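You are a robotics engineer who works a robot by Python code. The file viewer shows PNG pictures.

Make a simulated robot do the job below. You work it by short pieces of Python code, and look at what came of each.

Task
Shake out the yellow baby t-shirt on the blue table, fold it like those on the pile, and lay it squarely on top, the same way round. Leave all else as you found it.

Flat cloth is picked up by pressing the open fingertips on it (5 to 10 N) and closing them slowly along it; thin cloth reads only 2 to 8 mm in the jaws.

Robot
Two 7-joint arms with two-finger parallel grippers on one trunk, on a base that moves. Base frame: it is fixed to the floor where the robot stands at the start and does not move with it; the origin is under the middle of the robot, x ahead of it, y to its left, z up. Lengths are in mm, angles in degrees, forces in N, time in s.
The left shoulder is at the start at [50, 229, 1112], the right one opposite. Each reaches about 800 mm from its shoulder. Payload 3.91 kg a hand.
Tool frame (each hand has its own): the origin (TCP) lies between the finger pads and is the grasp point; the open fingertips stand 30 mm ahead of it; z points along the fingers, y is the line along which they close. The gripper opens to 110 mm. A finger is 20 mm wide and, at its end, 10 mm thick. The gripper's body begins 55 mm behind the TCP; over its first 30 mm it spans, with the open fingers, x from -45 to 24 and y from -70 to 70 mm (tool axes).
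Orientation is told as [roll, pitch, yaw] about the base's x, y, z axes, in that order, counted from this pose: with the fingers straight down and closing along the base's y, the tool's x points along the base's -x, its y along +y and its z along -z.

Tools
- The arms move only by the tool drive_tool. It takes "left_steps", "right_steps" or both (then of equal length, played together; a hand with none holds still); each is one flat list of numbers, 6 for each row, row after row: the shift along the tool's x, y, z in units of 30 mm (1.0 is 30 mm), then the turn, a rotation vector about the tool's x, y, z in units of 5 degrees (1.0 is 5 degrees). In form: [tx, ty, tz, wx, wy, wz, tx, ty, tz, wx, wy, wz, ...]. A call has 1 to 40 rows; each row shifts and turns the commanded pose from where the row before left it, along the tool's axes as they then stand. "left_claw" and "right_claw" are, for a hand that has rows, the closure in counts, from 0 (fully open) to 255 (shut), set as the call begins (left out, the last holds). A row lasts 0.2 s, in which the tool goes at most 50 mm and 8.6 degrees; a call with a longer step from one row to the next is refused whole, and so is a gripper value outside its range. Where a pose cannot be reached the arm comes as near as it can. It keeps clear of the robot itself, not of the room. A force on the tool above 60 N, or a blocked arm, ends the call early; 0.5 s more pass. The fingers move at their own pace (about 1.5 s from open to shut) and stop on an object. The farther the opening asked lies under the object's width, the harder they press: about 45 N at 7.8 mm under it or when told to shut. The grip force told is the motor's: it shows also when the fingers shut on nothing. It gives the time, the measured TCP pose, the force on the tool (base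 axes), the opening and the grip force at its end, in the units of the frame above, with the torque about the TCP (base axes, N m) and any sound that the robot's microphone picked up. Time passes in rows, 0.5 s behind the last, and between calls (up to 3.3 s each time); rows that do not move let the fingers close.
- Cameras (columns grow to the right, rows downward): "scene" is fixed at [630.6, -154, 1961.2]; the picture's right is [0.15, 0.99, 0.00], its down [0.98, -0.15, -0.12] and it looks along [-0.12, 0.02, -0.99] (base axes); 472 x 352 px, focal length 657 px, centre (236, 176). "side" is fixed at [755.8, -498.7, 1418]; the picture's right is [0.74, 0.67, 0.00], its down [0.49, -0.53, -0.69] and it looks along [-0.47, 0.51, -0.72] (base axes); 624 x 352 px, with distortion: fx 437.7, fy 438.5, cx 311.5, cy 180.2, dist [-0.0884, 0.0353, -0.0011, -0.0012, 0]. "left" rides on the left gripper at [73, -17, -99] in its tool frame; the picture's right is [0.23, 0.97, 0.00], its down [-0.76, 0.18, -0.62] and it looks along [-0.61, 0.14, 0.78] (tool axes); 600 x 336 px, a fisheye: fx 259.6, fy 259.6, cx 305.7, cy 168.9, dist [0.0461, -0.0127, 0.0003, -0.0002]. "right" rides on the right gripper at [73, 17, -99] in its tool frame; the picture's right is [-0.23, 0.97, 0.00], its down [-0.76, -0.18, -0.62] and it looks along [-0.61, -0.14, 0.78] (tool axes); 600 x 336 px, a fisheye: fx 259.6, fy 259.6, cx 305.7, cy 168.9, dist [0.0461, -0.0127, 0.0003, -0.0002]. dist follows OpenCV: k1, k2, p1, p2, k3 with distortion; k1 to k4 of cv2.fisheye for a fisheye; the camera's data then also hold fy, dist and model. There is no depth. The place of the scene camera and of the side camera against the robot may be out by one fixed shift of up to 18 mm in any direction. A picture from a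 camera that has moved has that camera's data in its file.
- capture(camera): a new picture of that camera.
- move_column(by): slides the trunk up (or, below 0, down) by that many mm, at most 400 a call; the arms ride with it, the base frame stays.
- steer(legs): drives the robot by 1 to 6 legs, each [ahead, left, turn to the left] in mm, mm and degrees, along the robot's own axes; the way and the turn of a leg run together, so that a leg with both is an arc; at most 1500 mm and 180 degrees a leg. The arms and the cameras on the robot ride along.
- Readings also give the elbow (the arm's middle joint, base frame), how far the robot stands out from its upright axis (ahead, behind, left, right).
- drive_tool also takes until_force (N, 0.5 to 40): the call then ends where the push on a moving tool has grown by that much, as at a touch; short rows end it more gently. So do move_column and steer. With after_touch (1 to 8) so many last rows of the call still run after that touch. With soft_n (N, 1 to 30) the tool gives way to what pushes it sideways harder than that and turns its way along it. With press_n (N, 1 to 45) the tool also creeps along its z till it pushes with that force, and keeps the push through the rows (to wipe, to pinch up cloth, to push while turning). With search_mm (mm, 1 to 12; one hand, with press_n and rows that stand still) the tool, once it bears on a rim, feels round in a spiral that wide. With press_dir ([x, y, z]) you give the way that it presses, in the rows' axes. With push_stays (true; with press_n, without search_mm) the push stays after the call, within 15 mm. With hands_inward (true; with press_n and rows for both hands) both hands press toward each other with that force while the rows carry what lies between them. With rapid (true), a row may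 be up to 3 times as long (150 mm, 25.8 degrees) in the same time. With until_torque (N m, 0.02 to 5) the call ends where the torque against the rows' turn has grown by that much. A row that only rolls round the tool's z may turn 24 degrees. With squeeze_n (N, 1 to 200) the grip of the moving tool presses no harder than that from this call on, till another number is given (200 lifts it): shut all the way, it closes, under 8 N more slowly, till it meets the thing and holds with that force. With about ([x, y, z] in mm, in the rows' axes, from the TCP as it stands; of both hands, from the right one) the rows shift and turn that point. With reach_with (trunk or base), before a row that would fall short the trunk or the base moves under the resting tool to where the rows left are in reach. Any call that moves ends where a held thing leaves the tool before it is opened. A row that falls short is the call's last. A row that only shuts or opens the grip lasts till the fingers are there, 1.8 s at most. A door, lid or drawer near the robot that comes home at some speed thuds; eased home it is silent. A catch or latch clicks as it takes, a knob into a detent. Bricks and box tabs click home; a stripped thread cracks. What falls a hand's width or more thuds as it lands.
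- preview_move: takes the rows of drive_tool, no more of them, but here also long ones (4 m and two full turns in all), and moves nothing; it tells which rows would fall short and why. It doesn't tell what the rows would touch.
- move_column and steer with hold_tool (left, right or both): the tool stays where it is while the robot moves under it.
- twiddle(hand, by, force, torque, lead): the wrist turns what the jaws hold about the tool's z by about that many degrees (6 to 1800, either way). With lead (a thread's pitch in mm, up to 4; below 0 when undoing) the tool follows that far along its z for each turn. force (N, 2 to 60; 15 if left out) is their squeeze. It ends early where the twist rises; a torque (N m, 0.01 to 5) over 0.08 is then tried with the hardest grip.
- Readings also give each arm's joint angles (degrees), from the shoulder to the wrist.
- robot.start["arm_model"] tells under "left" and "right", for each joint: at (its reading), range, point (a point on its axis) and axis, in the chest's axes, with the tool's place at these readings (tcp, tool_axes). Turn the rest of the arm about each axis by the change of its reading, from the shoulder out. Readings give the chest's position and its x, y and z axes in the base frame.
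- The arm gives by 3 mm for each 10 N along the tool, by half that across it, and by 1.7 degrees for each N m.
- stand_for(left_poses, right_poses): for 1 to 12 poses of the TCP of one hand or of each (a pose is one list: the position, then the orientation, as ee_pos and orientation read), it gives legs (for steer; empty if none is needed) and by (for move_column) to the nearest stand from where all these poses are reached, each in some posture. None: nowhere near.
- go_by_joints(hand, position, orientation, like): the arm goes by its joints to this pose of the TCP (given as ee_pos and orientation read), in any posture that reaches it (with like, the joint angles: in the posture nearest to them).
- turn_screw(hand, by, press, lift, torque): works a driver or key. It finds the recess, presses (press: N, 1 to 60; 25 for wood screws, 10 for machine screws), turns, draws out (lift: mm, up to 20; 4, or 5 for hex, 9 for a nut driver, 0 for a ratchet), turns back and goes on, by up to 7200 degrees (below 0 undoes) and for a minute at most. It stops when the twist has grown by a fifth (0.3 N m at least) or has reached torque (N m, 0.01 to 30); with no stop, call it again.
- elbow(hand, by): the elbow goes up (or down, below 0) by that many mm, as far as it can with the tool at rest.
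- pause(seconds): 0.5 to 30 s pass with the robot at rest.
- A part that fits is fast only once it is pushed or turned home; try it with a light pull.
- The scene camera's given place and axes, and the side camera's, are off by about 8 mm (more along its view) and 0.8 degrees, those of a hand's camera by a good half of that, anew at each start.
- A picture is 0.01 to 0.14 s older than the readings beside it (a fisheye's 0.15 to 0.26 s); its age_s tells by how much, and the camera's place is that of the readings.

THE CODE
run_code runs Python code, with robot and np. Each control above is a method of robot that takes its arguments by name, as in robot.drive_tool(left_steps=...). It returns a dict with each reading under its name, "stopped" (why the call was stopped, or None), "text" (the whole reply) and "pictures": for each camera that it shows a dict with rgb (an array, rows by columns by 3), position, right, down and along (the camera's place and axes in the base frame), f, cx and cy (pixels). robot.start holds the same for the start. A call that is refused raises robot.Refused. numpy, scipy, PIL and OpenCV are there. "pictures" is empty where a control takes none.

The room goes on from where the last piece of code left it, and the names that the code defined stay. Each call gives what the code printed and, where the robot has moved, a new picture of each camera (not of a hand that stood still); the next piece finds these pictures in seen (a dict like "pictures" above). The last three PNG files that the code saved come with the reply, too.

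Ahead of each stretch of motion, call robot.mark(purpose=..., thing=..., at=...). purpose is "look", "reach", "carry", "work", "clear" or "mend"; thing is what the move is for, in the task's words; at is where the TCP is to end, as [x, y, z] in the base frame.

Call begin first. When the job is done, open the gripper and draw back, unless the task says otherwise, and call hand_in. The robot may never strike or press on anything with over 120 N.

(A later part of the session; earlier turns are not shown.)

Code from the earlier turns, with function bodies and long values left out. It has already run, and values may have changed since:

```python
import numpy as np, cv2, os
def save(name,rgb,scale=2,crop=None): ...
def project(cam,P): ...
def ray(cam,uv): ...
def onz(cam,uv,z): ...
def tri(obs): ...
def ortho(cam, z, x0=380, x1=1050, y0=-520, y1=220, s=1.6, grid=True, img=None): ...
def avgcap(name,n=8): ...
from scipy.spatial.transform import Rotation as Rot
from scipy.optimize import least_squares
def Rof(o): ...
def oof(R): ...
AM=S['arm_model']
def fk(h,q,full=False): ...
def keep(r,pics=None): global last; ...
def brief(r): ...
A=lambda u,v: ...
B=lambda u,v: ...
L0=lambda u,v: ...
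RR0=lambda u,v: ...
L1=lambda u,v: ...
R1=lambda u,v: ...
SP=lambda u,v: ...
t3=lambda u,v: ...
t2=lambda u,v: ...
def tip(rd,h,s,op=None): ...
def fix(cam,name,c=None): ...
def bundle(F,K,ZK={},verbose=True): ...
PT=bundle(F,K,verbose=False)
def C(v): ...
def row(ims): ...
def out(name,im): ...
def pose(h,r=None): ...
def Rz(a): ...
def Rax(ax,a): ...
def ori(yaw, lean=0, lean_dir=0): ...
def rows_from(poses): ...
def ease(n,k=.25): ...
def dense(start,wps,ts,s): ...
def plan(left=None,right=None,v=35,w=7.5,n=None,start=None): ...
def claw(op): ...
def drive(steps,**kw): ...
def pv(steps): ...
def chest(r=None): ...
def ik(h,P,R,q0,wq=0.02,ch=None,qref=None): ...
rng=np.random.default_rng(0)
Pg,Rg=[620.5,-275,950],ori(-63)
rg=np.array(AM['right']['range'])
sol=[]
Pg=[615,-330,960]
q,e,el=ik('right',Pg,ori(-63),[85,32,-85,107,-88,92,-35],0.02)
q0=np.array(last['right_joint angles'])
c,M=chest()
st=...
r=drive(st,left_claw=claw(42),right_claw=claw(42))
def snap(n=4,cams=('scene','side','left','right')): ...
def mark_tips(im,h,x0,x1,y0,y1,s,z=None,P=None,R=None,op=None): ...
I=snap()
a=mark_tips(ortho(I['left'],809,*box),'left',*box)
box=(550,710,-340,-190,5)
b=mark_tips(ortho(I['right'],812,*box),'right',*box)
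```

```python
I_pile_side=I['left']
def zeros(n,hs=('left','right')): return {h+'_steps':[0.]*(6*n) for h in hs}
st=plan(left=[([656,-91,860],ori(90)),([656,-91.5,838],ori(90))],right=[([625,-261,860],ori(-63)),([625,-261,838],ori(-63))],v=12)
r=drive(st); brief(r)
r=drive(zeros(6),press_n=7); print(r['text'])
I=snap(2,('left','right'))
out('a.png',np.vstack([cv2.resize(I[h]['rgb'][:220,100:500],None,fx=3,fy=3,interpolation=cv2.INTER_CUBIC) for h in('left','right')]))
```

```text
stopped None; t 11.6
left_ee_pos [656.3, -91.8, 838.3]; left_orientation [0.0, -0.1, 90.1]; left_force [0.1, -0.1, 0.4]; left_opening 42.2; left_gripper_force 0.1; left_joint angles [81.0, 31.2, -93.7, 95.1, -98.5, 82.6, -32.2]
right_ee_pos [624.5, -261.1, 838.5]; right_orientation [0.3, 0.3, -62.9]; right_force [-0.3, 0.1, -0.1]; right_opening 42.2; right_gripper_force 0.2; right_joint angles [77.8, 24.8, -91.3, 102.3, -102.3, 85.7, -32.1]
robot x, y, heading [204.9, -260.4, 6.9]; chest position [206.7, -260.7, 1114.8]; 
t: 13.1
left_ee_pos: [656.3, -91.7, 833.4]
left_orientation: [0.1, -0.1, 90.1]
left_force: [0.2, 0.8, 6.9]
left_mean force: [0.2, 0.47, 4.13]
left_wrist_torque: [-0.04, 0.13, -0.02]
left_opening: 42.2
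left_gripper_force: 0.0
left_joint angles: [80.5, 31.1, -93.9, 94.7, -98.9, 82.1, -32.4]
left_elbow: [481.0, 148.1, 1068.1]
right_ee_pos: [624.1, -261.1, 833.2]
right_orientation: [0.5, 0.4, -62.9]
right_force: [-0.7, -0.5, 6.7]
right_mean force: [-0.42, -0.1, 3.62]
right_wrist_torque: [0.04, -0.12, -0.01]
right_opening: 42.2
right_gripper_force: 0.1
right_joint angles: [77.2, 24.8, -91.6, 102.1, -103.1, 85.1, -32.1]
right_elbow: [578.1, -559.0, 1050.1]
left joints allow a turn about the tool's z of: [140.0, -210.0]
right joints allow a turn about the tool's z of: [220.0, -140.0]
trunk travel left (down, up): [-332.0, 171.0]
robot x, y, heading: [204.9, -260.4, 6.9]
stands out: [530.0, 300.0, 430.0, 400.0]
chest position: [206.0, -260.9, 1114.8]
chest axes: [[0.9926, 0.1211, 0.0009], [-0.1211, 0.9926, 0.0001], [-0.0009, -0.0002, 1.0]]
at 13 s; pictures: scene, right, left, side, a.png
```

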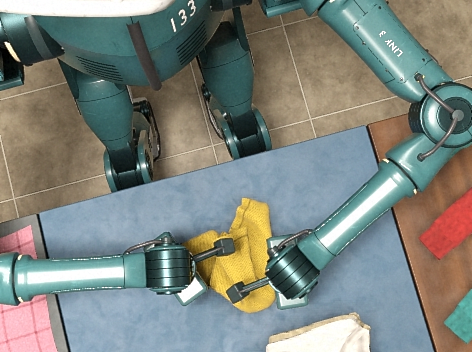

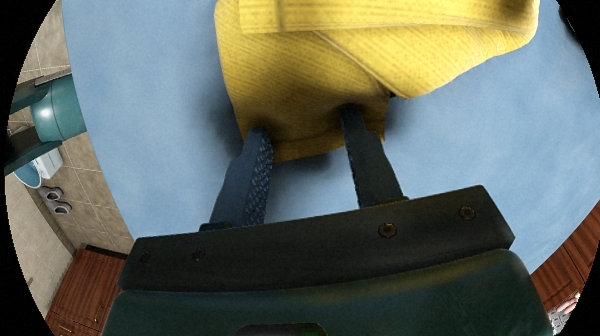

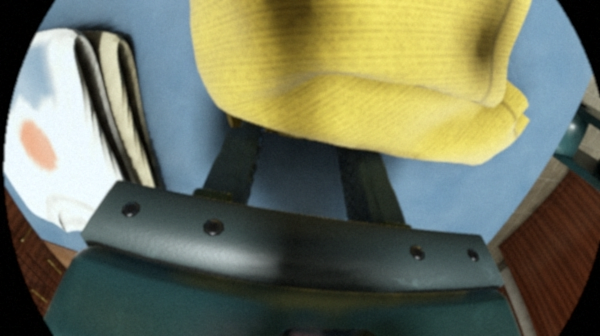

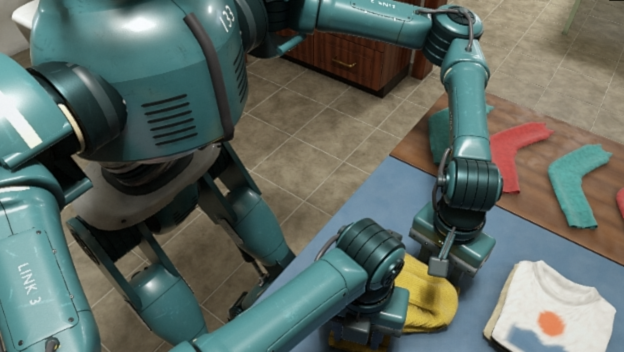

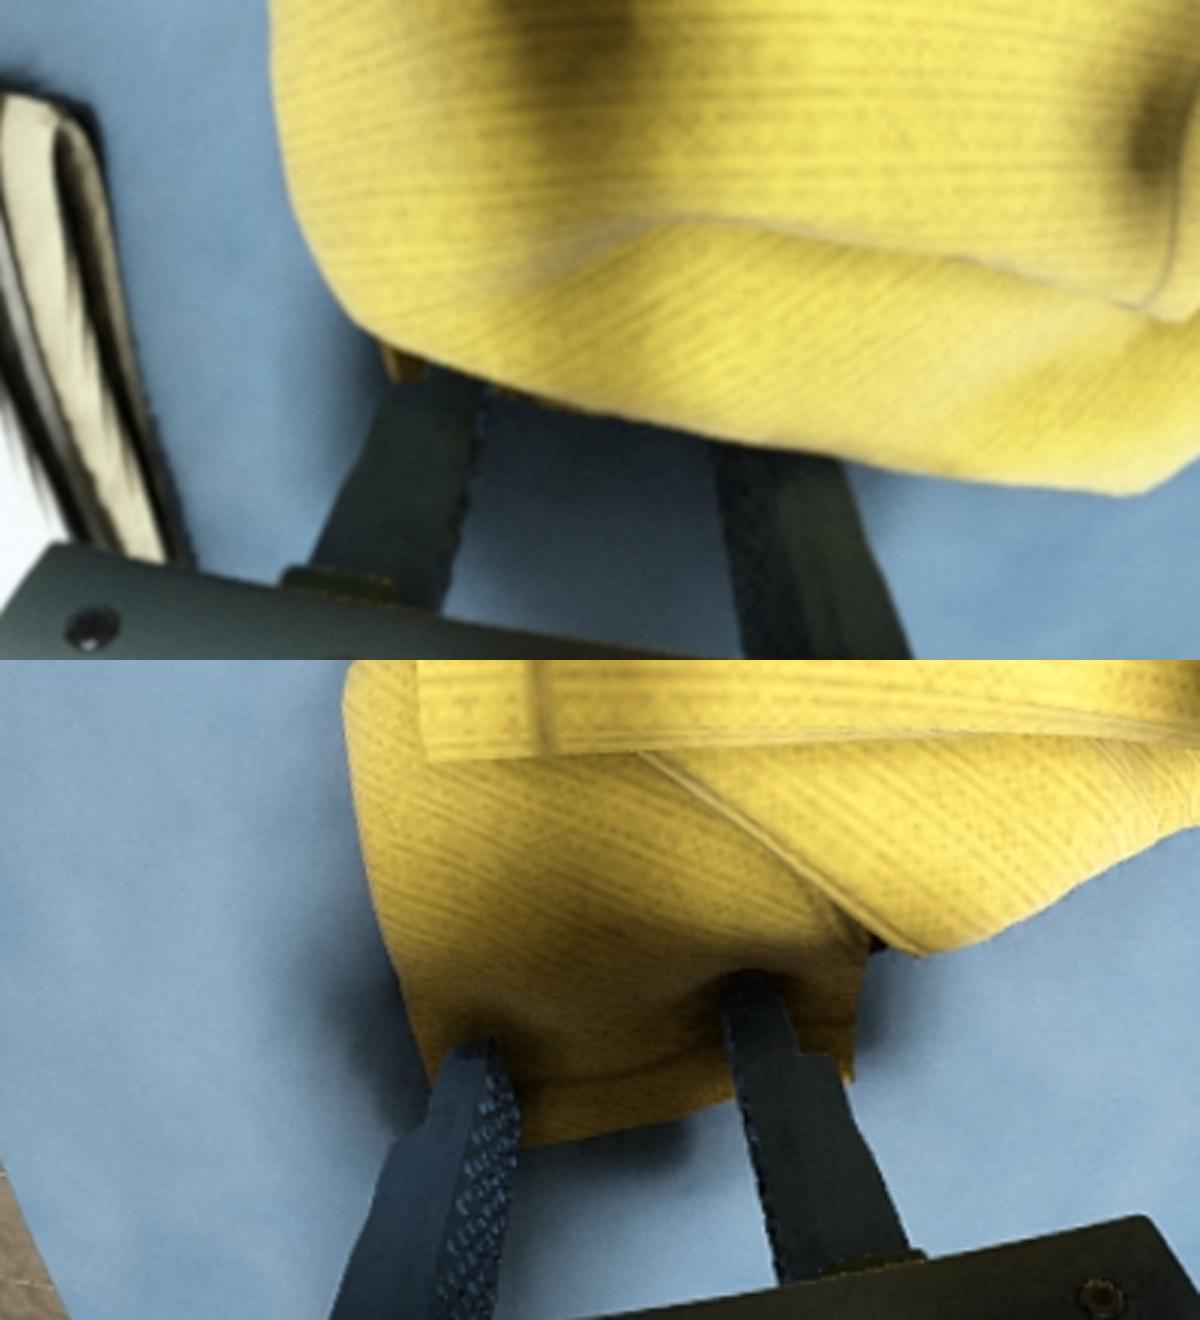

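```python
r=drive(zeros(6),press_n=7,left_claw=255,right_claw=255); brief(r)
I=snap(2,('left','right'))
out('a.png',np.vstack([cv2.resize(I[h]['rgb'][:220,100:500],None,fx=3,fy=3,interpolation=cv2.INTER_CUBIC) for h in('left','right')]))
```

```text
stopped None; t 19.4
left_ee_pos [656.0, -92.1, 833.2]; left_orientation [-0.2, 0.2, 90.0]; left_force [-0.2, -0.3, 6.2]; left_opening 4.1; left_gripper_force 10.0; left_joint angles [80.4, 31.3, -93.8, 95.0, -99.1, 81.7, -32.4]
right_ee_pos [624.4, -260.8, 833.7]; right_orientation [0.4, 0.0, -63.1]; right_force [0.2, -1.1, 6.6]; right_opening 3.3; right_gripper_force 44.7; right_joint angles [77.3, 24.5, -91.7, 101.9, -103.0, 85.5, -31.9]
robot x, y, heading [204.9, -260.4, 6.9]; chest position [206.0, -261.0, 1114.8];
at 19 s; pictures: scene, right, left, side, a.png
```

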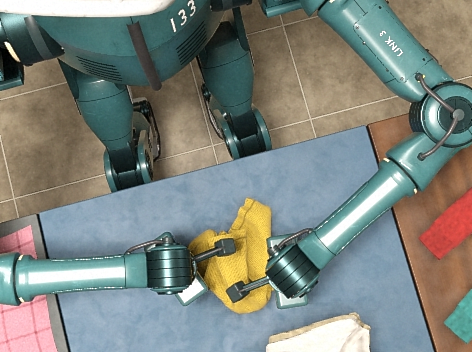

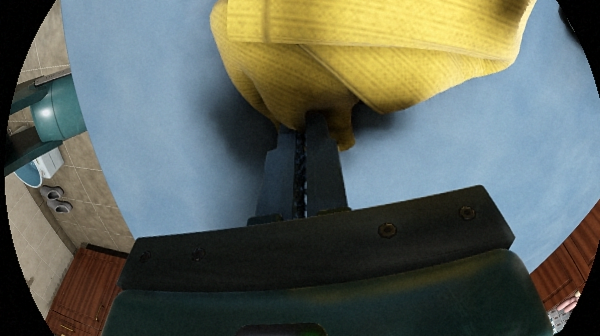

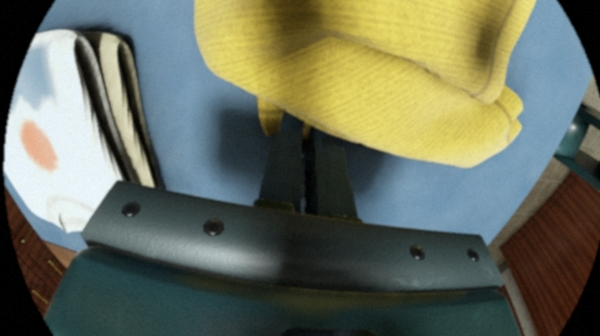

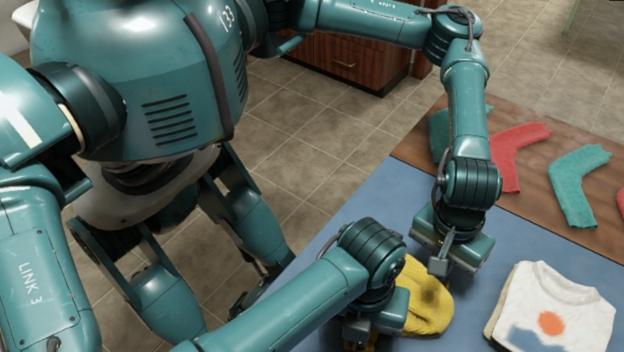

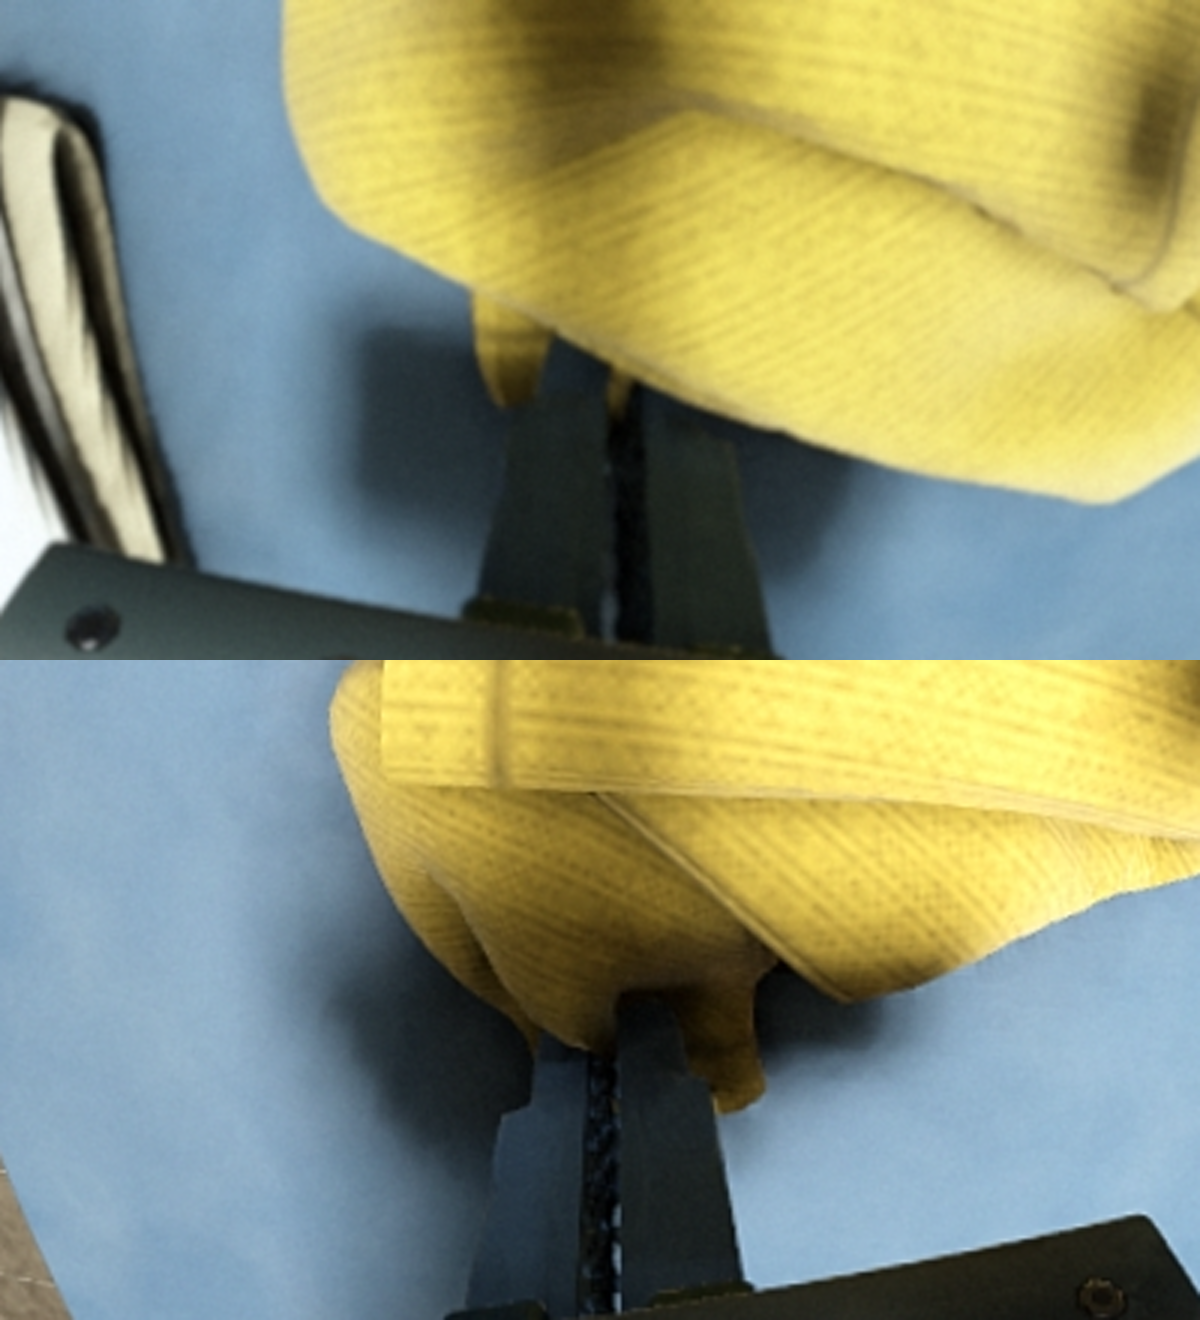

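```python
robot.mark(purpose='work',thing='yellow baby t-shirt: lift and shake out',at=[560,-85,1250])
st=plan(left=[([652,-85,880],ori(90)),([600,-80,1000],ori(94)),([560,-80,1110],ori(97))],right=[([624,-272,880],ori(-65)),([608,-325,1000],ori(-76)),([593,-355,1110],ori(-83))],v=25)
pv(st)
r=drive(st,left_claw=255,right_claw=255); brief(r)
```

```text
15 rows: every row is in reach
stopped None; t 22.9
left_ee_pos [560.8, -79.9, 1106.8]; left_orientation [0.2, 0.0, 96.8]; left_force [-0.3, 0.0, -0.1]; left_opening 4.1; left_gripper_force 9.3; left_joint angles [114.0, 39.4, -83.1, 109.6, -64.3, 103.9, -15.6]
right_ee_pos [594.1, -356.1, 1106.4]; right_orientation [-0.2, 0.0, -83.1]; right_force [-0.3, 0.4, -0.3]; right_opening 3.3; right_gripper_force 44.5; right_joint angles [115.0, 40.4, -84.3, 110.0, -63.8, 103.3, -16.3]
robot x, y, heading [204.9, -260.4, 6.9]; chest position [206.8, -260.7, 1111.9];
at 23 s; pictures: scene, right, left, side
```

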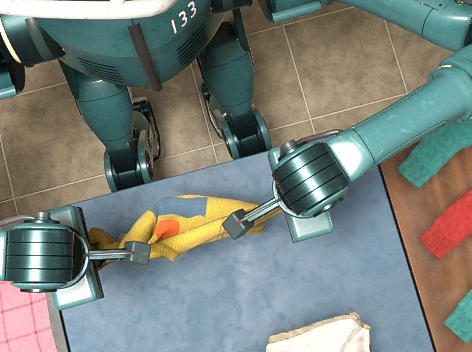

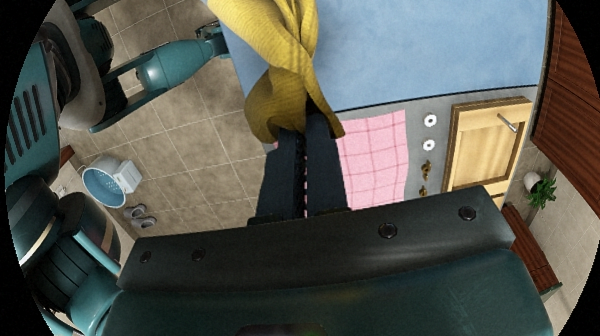

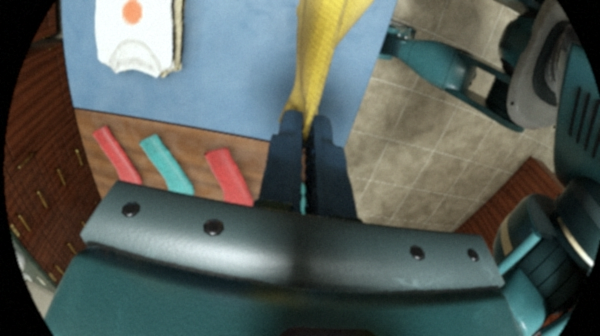

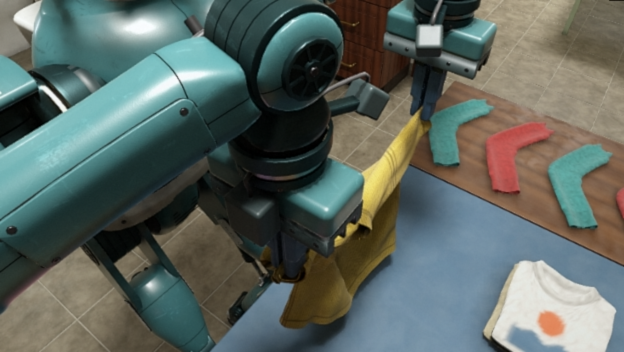

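```python
I=snap(5)
save('a.png',I['scene']['rgb'],6,(60,170,320,290))
save('b.png',I['side']['rgb'],5,(240,80,470,345))
out('c.png',np.vstack([cv2.resize(I[h]['rgb'][:170,170:430],None,fx=4,fy=4,interpolation=cv2.INTER_CUBIC) for h in('left','right')]))
```

```text
at 25 s; pictures: a.png, b.png, c.png
```

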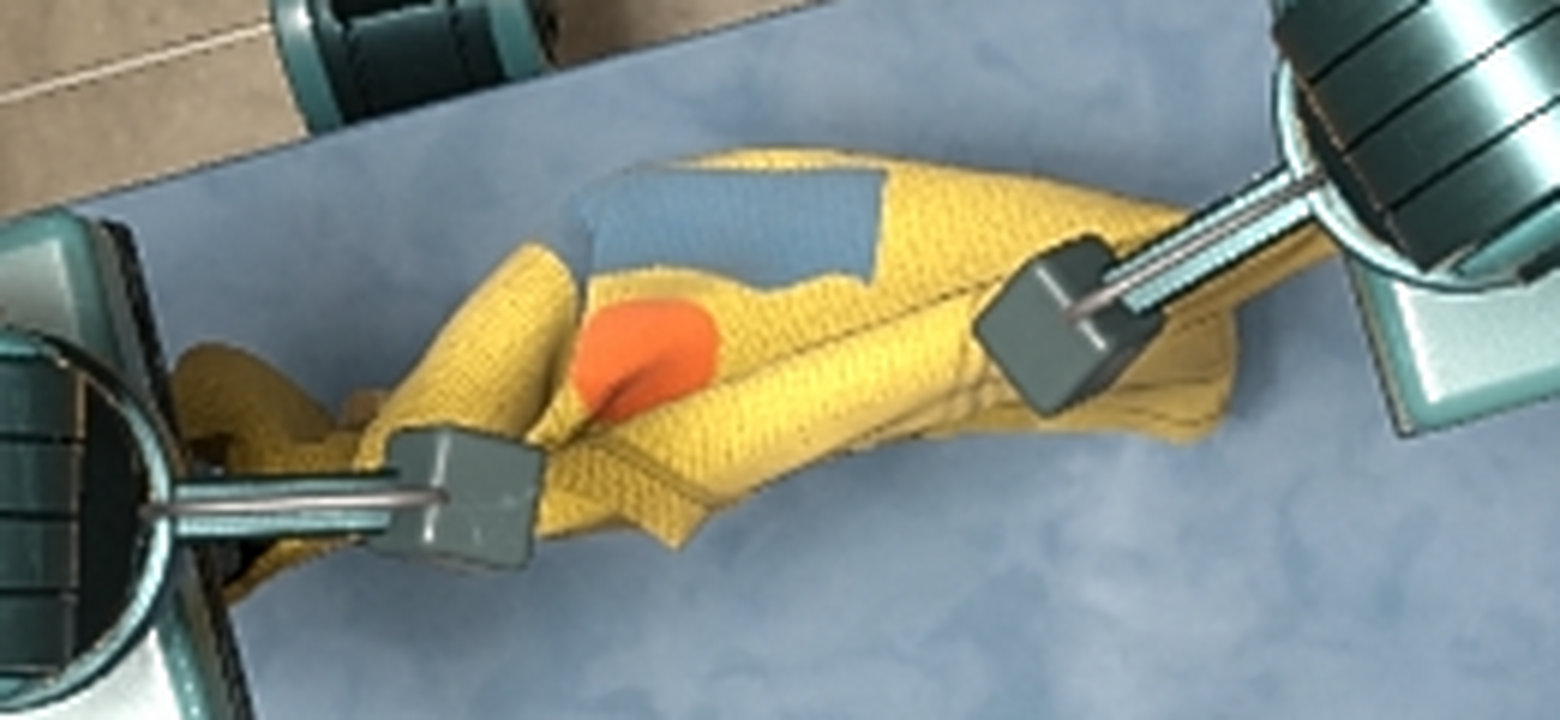

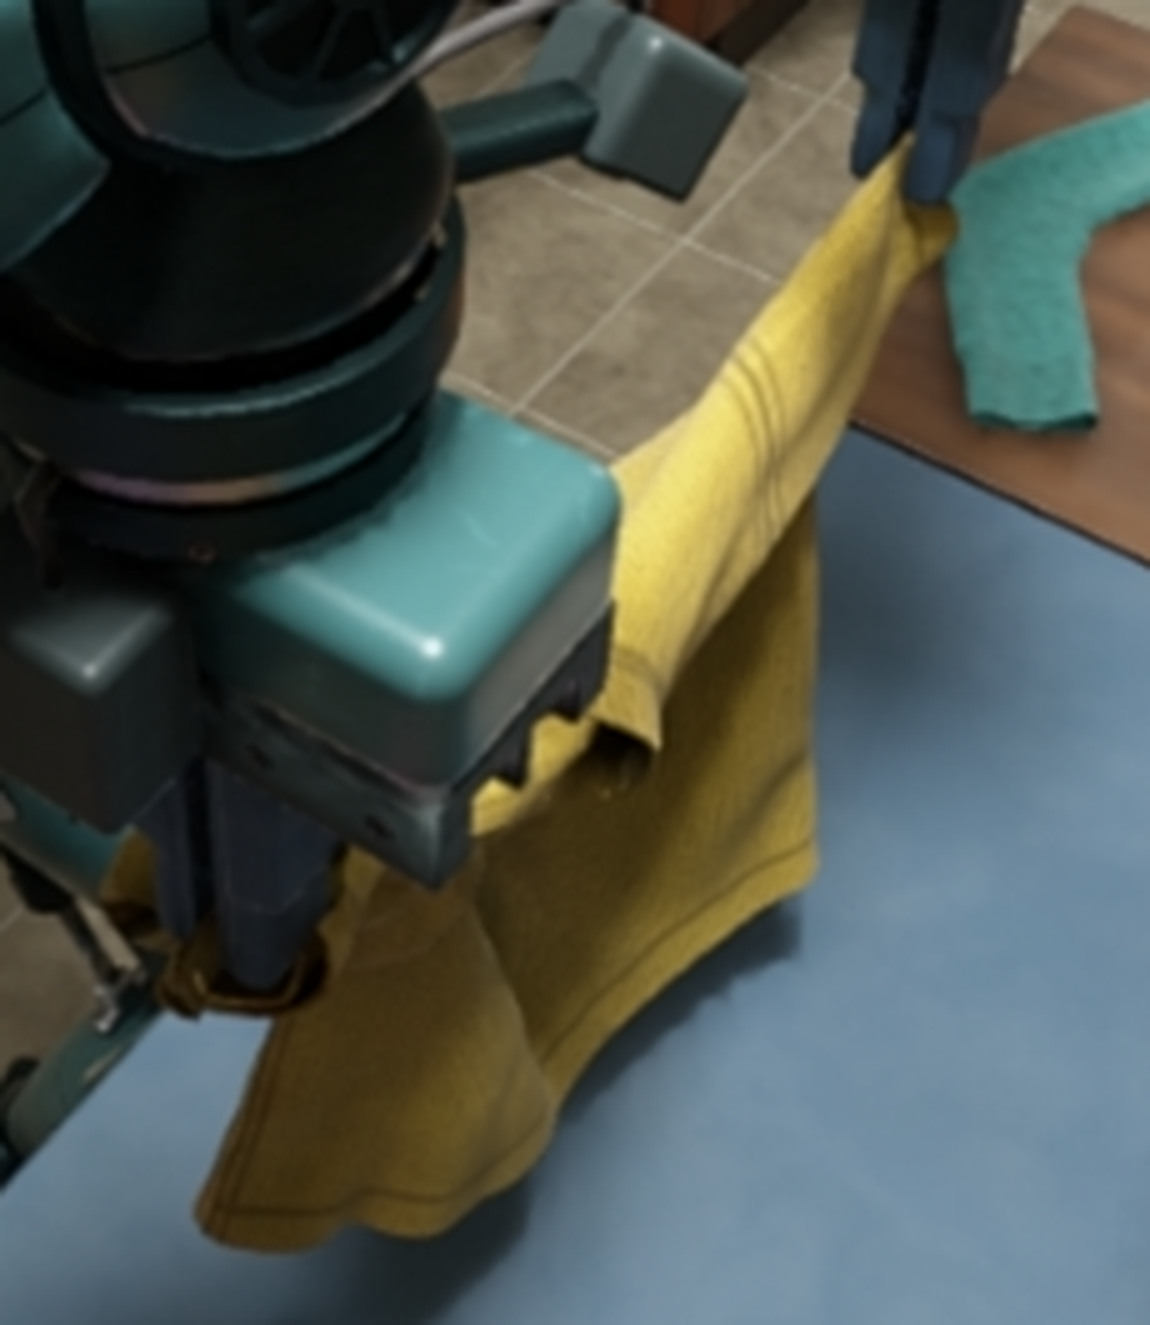

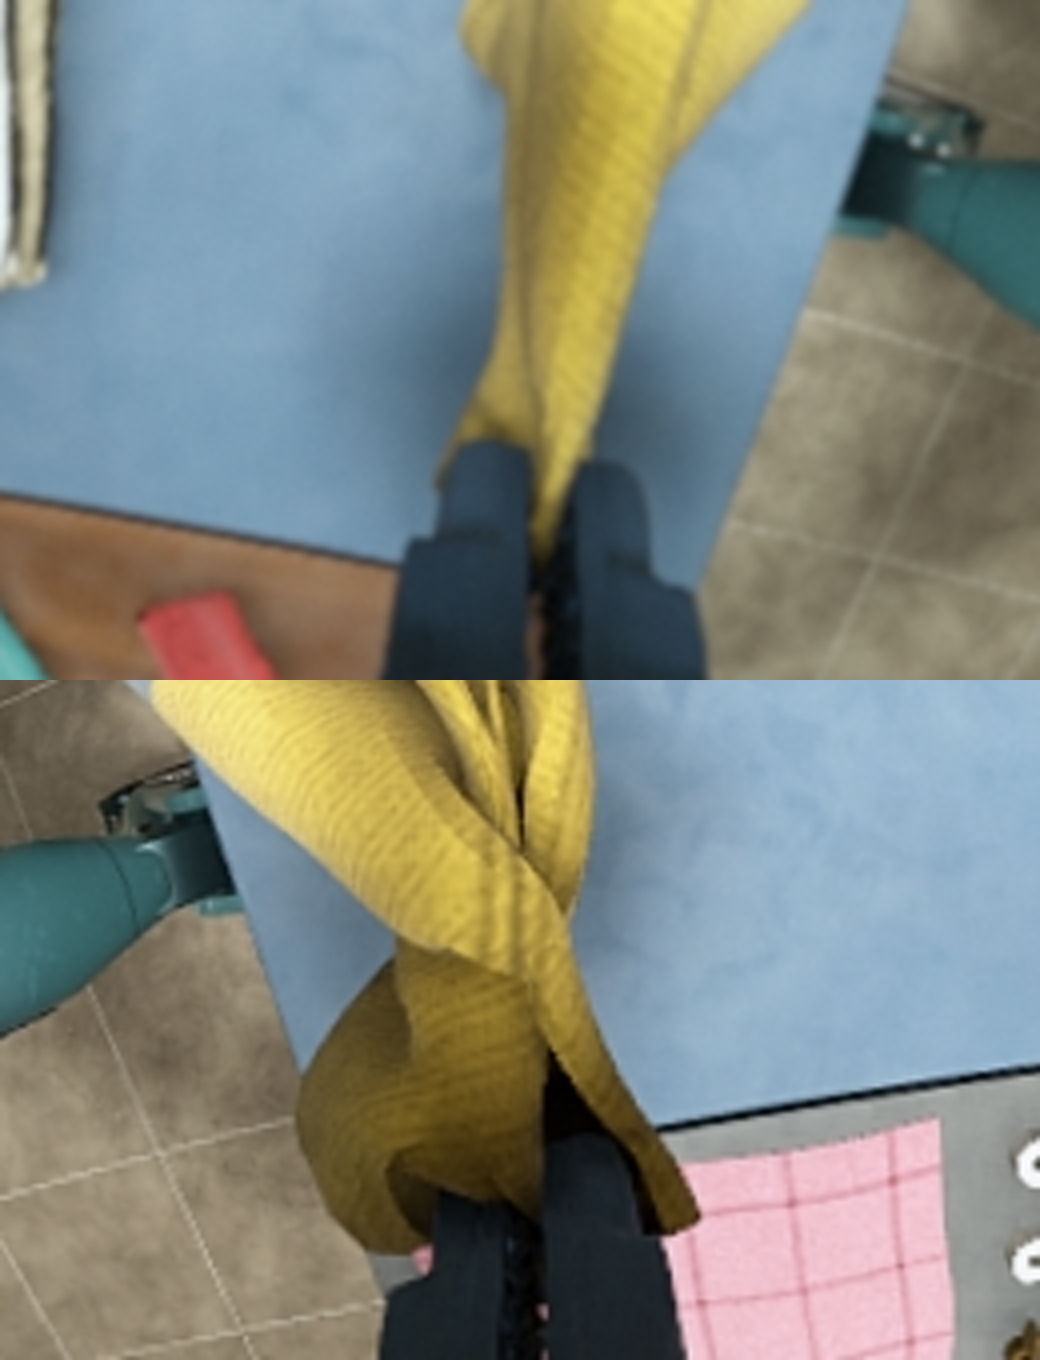

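```python
print('hemL',tri([(I['side'],(403.4,257)),(I['scene'],(260.8,243.3))]))
print('hemR',tri([(I['side'],(279.4,325)),(I['scene'],(117.5,235.3))]), onz(I['side'],(279.4,325),830))
print('collar tip',tri([(I['side'],(240+658/5,80+748/5)),(I['scene'],(60+680/6,170+548/6))]))
print('armhole L',tri([(I['side'],(240+770/5,80+440/5)),(I['scene'],(60+1000/6,170+370/6))]))
print(last['text'])
```

```text
hemL (array([ 602.2, -121.3,  847.6]), [array([-0.4, -0.1]), array([0.2, 0.3])])
hemR (array([ 555.1, -347.1,  892.6]), [array([-1.6, -0.4]), array([0.9, 0.9])]) [ 533.3 -327.1  830. ]
collar tip (array([ 611.3, -249.4, 1048.3]), [array([-0.2, -0.1]), array([0.1, 0.1])])
armhole L (array([ 583.3, -171.2, 1065.8]), [array([0.2, 0. ]), array([-0.1, -0.2])])
t: 22.9
left_ee_pos: [560.8, -79.9, 1106.8]
left_orientation: [0.2, 0.0, 96.8]
left_force: [-0.3, 0.0, -0.1]
left_wrist_torque: [-0.05, -0.07, -0.01]
left_opening: 4.1
left_gripper_force: 9.3
left_joint angles: [114.0, 39.4, -83.1, 109.6, -64.3, 103.9, -15.6]
left_elbow: [434.1, 180.0, 1217.0]
right_ee_pos: [594.1, -356.1, 1106.4]
right_orientation: [-0.2, 0.0, -83.1]
right_force: [-0.3, 0.4, -0.3]
right_wrist_torque: [-0.01, -0.03, 0.07]
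right_opening: 3.3
right_gripper_force: 44.5
right_joint angles: [115.0, 40.4, -84.3, 110.0, -63.8, 103.3, -16.3]
right_elbow: [529.9, -639.0, 1218.9]
left joints allow a turn about the tool's z of: [160.0, -220.0]
right joints allow a turn about the tool's z of: [220.0, -160.0]
trunk travel left (down, up): [-332.0, 171.0]
robot x, y, heading: [204.9, -260.4, 6.9]
stands out: [430.0, 300.0, 470.0, 480.0]
chest position: [206.8, -260.7, 1111.9]
chest axes: [[0.9926, 0.1211, -0.0001], [-0.1211, 0.9926, 0.0001], [0.0001, -0.0001, 1.0]]
at 25 s; pictures: none, as the robot has not moved
```

```python
TA=6.5; TO=np.array([425.,100.])
EU=np.array([np.cos(np.radians(TA)),np.sin(np.radians(TA))]); EV=np.array([EU[1],-EU[0]])
def T(u,v,z): return np.r_[TO+u*EU+v*EV,z]
def UV(p): d=np.array(p[:2])-TO; return np.array([d@EU,d@EV,p[2] if len(p)>2 else 0])
def torth(cam,z,u0=-40,u1=520,v0=60,v1=640,s=2,grid=50):
    H=int((u1-u0)*s);W=int((v1-v0)*s)
    U=u1-(np.arange(H)+.5)/s; Vv=v0+(np.arange(W)+.5)/s
    UU,VV=np.meshgrid(U,Vv,indexing='ij')
    P=np.c_[TO+UU.ravel()[:,None]*EU+VV.ravel()[:,None]*EV,np.full(UU.size,z)]
    uv=project(cam,P).astype(np.float32)
    im=np.ascontiguousarray(cv2.remap(np.ascontiguousarray(cam['rgb']),(uv[:,0]-.5).reshape(H,W),(uv[:,1]-.5).reshape(H,W),cv2.INTER_CUBIC))
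    if grid:
        ov=im.copy()
        for u in range(int(np.ceil(u0/grid))*grid,int(u1),grid):
            r=int((u1-u)*s); cv2.line(ov,(0,r),(W,r),(255,255,255),1)
            for i in(im,ov): cv2.putText(i,str(u),(2,r-2),0,.45,(255,0,0),1)
        for v in range(int(np.ceil(v0/grid))*grid,int(v1),grid):
            c=int((v-v0)*s); cv2.line(ov,(c,0),(c,H),(255,255,255),1)
            for i in(im,ov): cv2.putText(i,str(v),(c+2,12),0,.45,(255,0,0),1)
        im=cv2.addWeighted(im,.72,ov,.28,0)
    return im
def tori(yaw,lean=0,lean_dir=0): return ori(yaw+TA,lean,lean_dir+TA)
print(UV(last['left_ee_pos']),UV(last['right_ee_pos']),{k:UV(PT[k]) for k in('pNR','pFL','colN','colF','sun')})
path=[(35,375,1095),(70,385,1035),(170,390,945),(275,390,895)]
st=plan(left=[(T(u,v-141,z),tori(90)) for u,v,z in path],right=[(T(u,v+141,z),tori(-90)) for u,v,z in path],v=28)
pv(st)
robot.mark(purpose='work',thing='yellow baby t-shirt: lay it out to reach its shoulders',at=T(240,249,845).round().tolist())
r=drive(st); brief(r)
I=snap(3)
out('a.png',torth(I['scene'],830))
```

```text
[ 114.6  194.1 1106.8] [ 116.4  472.3 1106.4] {'pNR': array([316.3, 277. , 834.9]), 'pFL': array([457.7, 132.7, 838.9]), 'colN': array([337.6, 107. , 836.8]), 'colF': array([423. , 105.4, 832.6]), 'sun': array([381.1, 210.9, 837.9])}
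18 rows: every row is in reach
stopped None; t 29.3
left_ee_pos [726.2, -115.8, 894.5]; left_orientation [0.1, -0.3, 96.8]; left_force [0.0, -0.4, 0.1]; left_opening 4.1; left_gripper_force 9.8; left_joint angles [92.1, 19.6, -98.6, 75.5, -86.2, 83.2, -34.7]
right_ee_pos [757.7, -396.1, 894.6]; right_orientation [-0.1, 0.3, -83.7]; right_force [-0.3, 0.4, -0.2]; right_opening 3.3; right_gripper_force 44.1; right_joint angles [90.8, 37.5, -96.3, 83.3, -88.4, 84.1, -43.7]
robot x, y, heading [204.9, -260.4, 6.9]; chest position [206.8, -260.7, 1112.2];
at 29 s; pictures: scene, right, left, side, a.png
```

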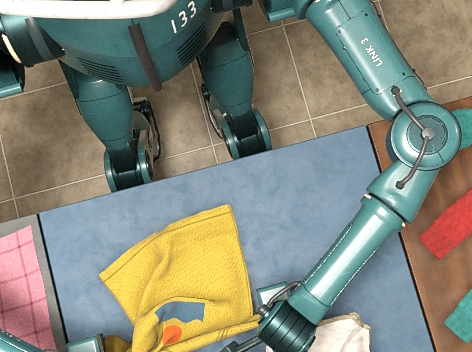

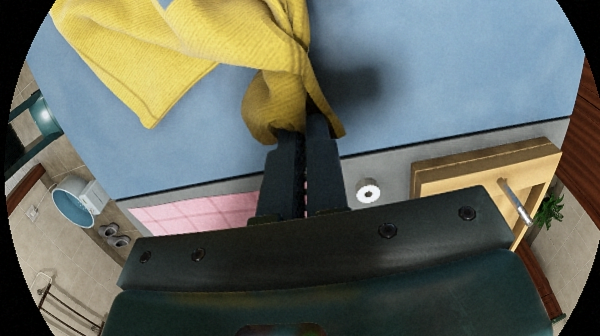

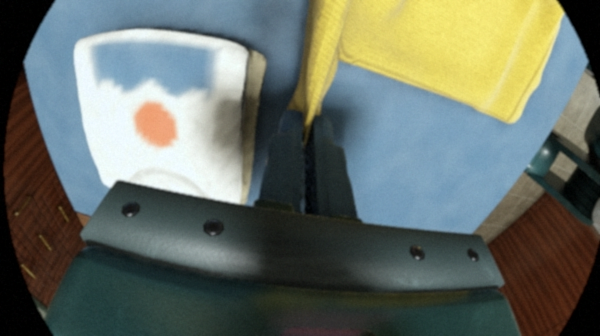

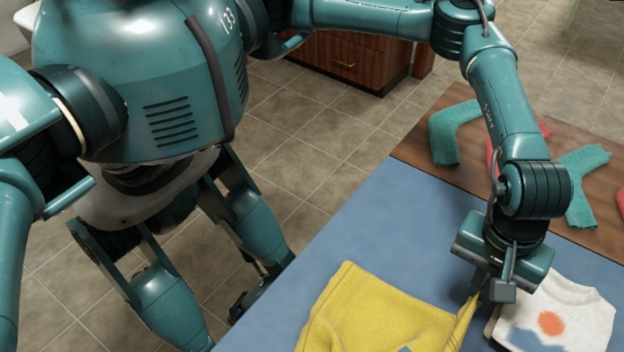

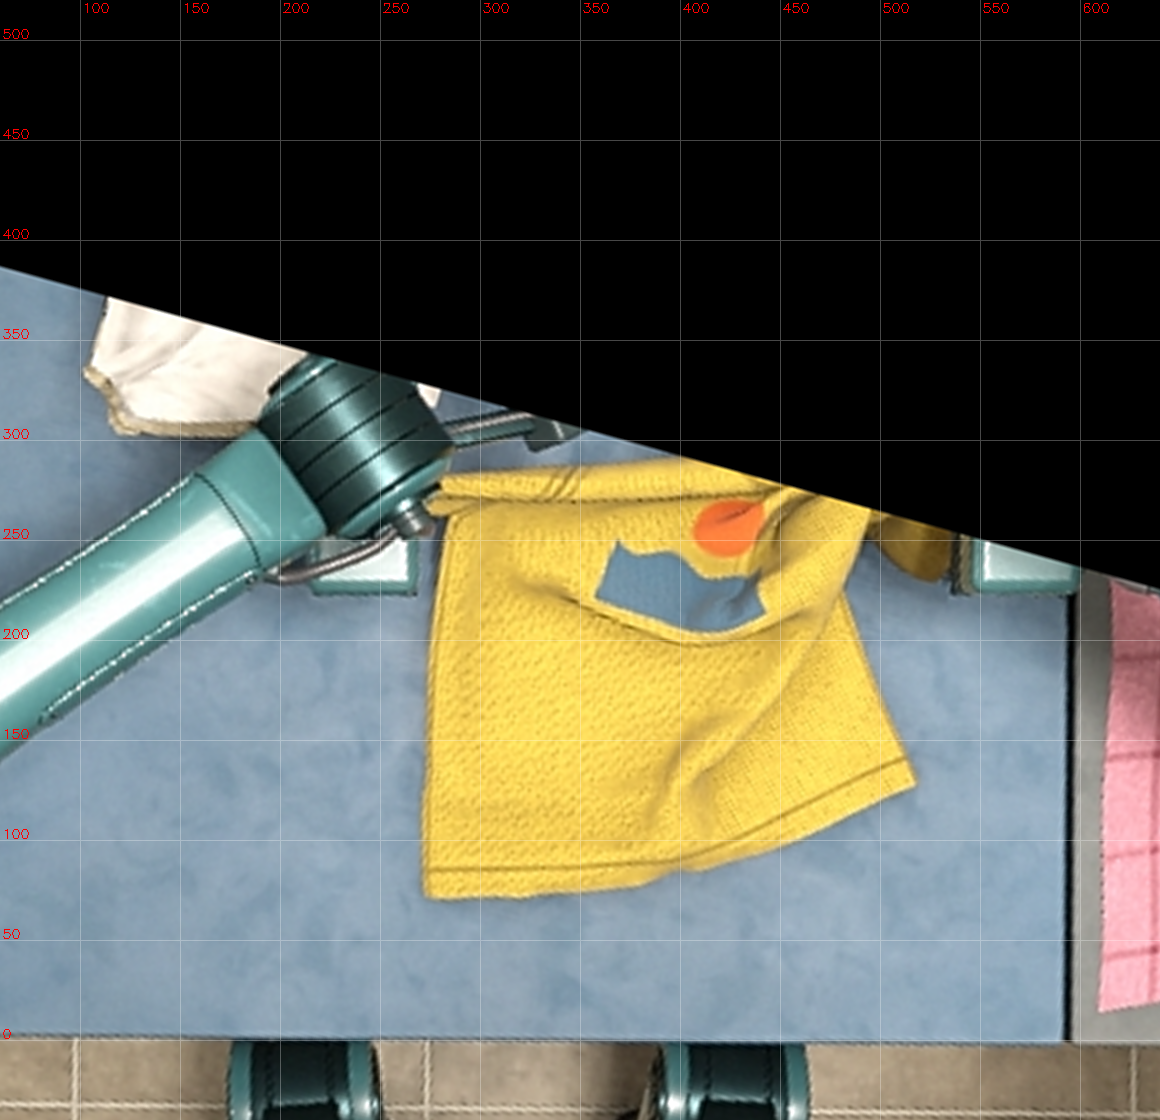

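```python
I=snap(5)
out('a.png',torth(I['scene'],805,20,300,220,580,4,25))
print('L',UV(tri([(I['scene'],(230,204)),(I['side'],(346,260.5)),(I['left'],(512,124))])[0]))
print('R',UV(tri([(I['scene'],(98.5,276)),(I['right'],(150,129))])[0]))
```

```text
L [ 68.7 272.5 803.3]
R [128.3 525.2 804.9]
at 29 s; pictures: a.png
```

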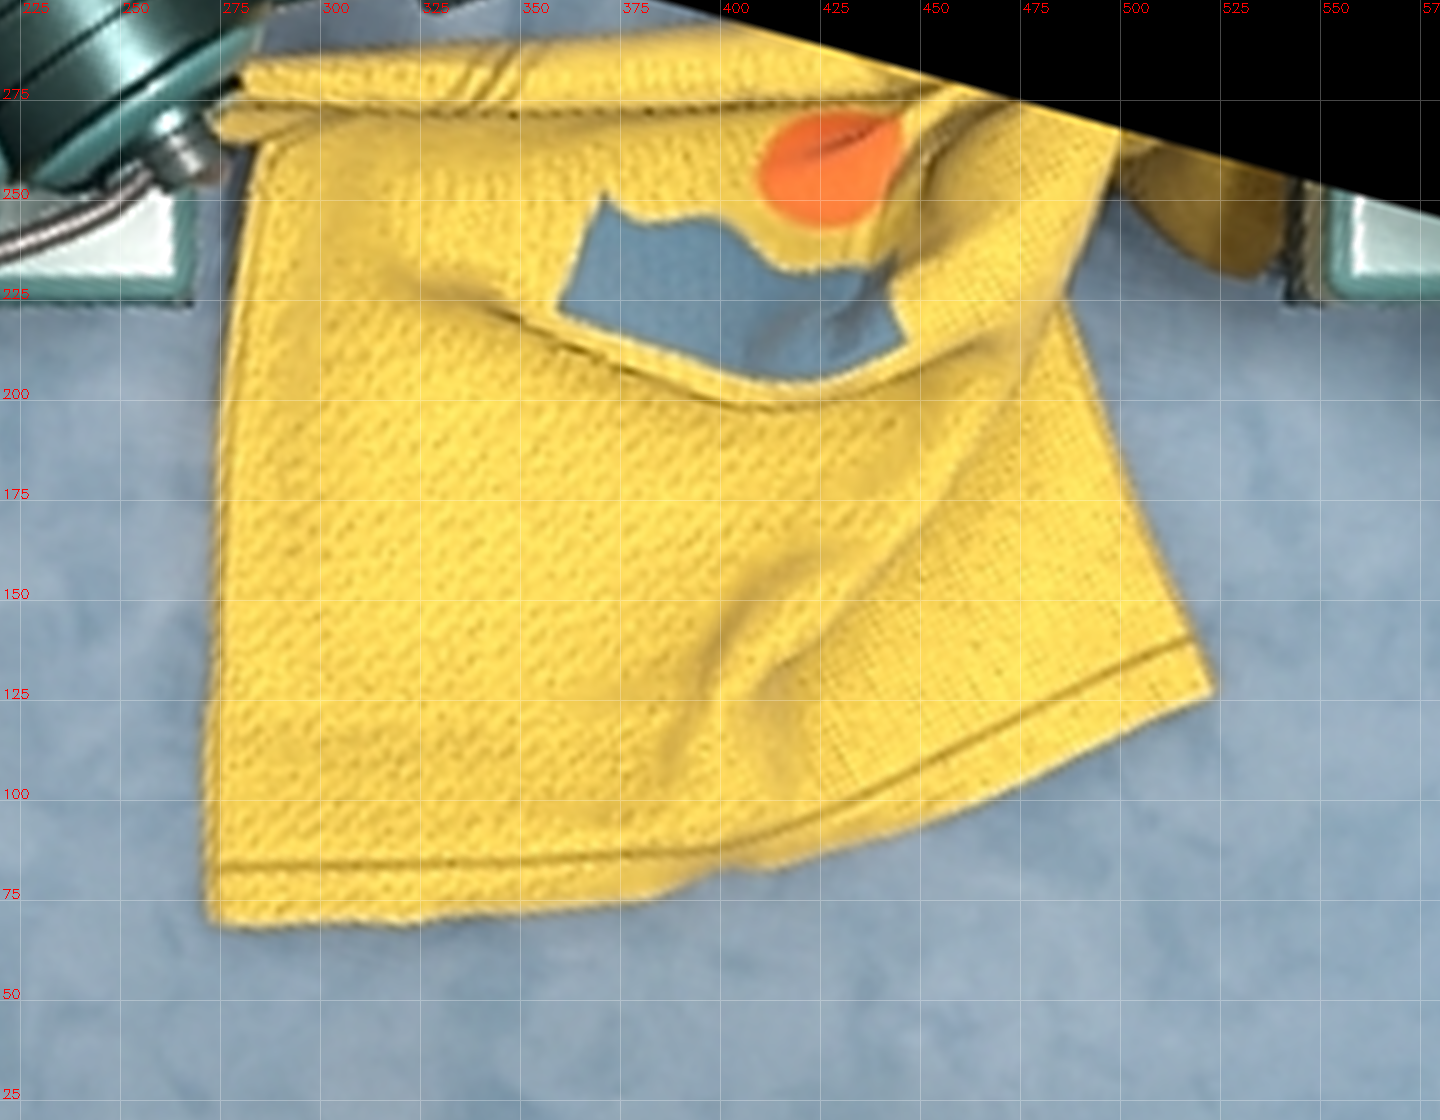

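```python
st=plan(left=[(T(262,255,850),tori(90))],right=[(T(262,528,850),tori(-90))],v=20)
r=drive(st)
robot.mark(purpose='reach',thing='yellow baby t-shirt, hem corners',at=T(86,288,833).round().tolist())
a=plan(left=[(T(255,250,890),tori(90)),(T(170,265,905),tori(90)),(T(86,288,862),tori(90))],right=[(T(255,535,890),tori(-90)),(T(195,525,905),tori(-78)),(T(135,502,862),tori(-64))],v=28)
st={k:[0.]*18+v for k,v in a.items()}
r=drive(st,left_claw=claw(42),right_claw=claw(42)); brief(r)
I=snap(3)
def ttips(im,h,u0,u1,v0,v1,s,P=None,R=None,op=None):
    p,Rr=pose(h); p=p if P is None else np.array(P,float); Rr=Rr if R is None else R; op=last[h+'_opening'] if op is None else op
    for sg in(-1,1):
        pts=[UV(p+Rr@np.array([a,sg*(op/2+b),30])) for a,b in((-10,0),(10,0),(10,10),(-10,10))]
        cv2.polylines(im,[np.array([[(q[1]-v0)*s,(u1-q[0])*s] for q in pts]).round().astype(np.int32)],True,(255,0,0),1)
    return im
def near(h,z=804,r=70,s=5,cam=None):
    p,R=pose(h); c=UV(p+R@np.array([0,0,30.])); box=(c[0]-r,c[0]+r,c[1]-r,c[1]+r,s)
    return ttips(torth(I[cam or h],z,*box,25),h,*box)
out('a.png',row([near('left'),near('right')]))
out('b.png',torth(I['scene'],805))
```

```text
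stopped None; t 34.0
left_ee_pos [542.9, -176.9, 863.1]; left_orientation [0.1, -0.1, 96.4]; left_force [0.2, -0.2, 0.2]; left_opening 42.2; left_gripper_force 0.0; left_joint angles [90.7, 23.9, -102.3, 116.8, -94.8, 79.1, 2.7]
right_ee_pos [615.7, -382.7, 861.5]; right_orientation [0.2, -0.1, -57.6]; right_force [-0.4, 0.0, 0.0]; right_opening 41.4; right_gripper_force 0.1; right_joint angles [88.3, 47.3, -100.0, 117.5, -96.5, 80.5, -44.6]
robot x, y, heading [204.9, -260.4, 6.9]; chest position [206.7, -260.7, 1112.8];
at 34 s; pictures: scene, right, left, side, a.png, b.png
```

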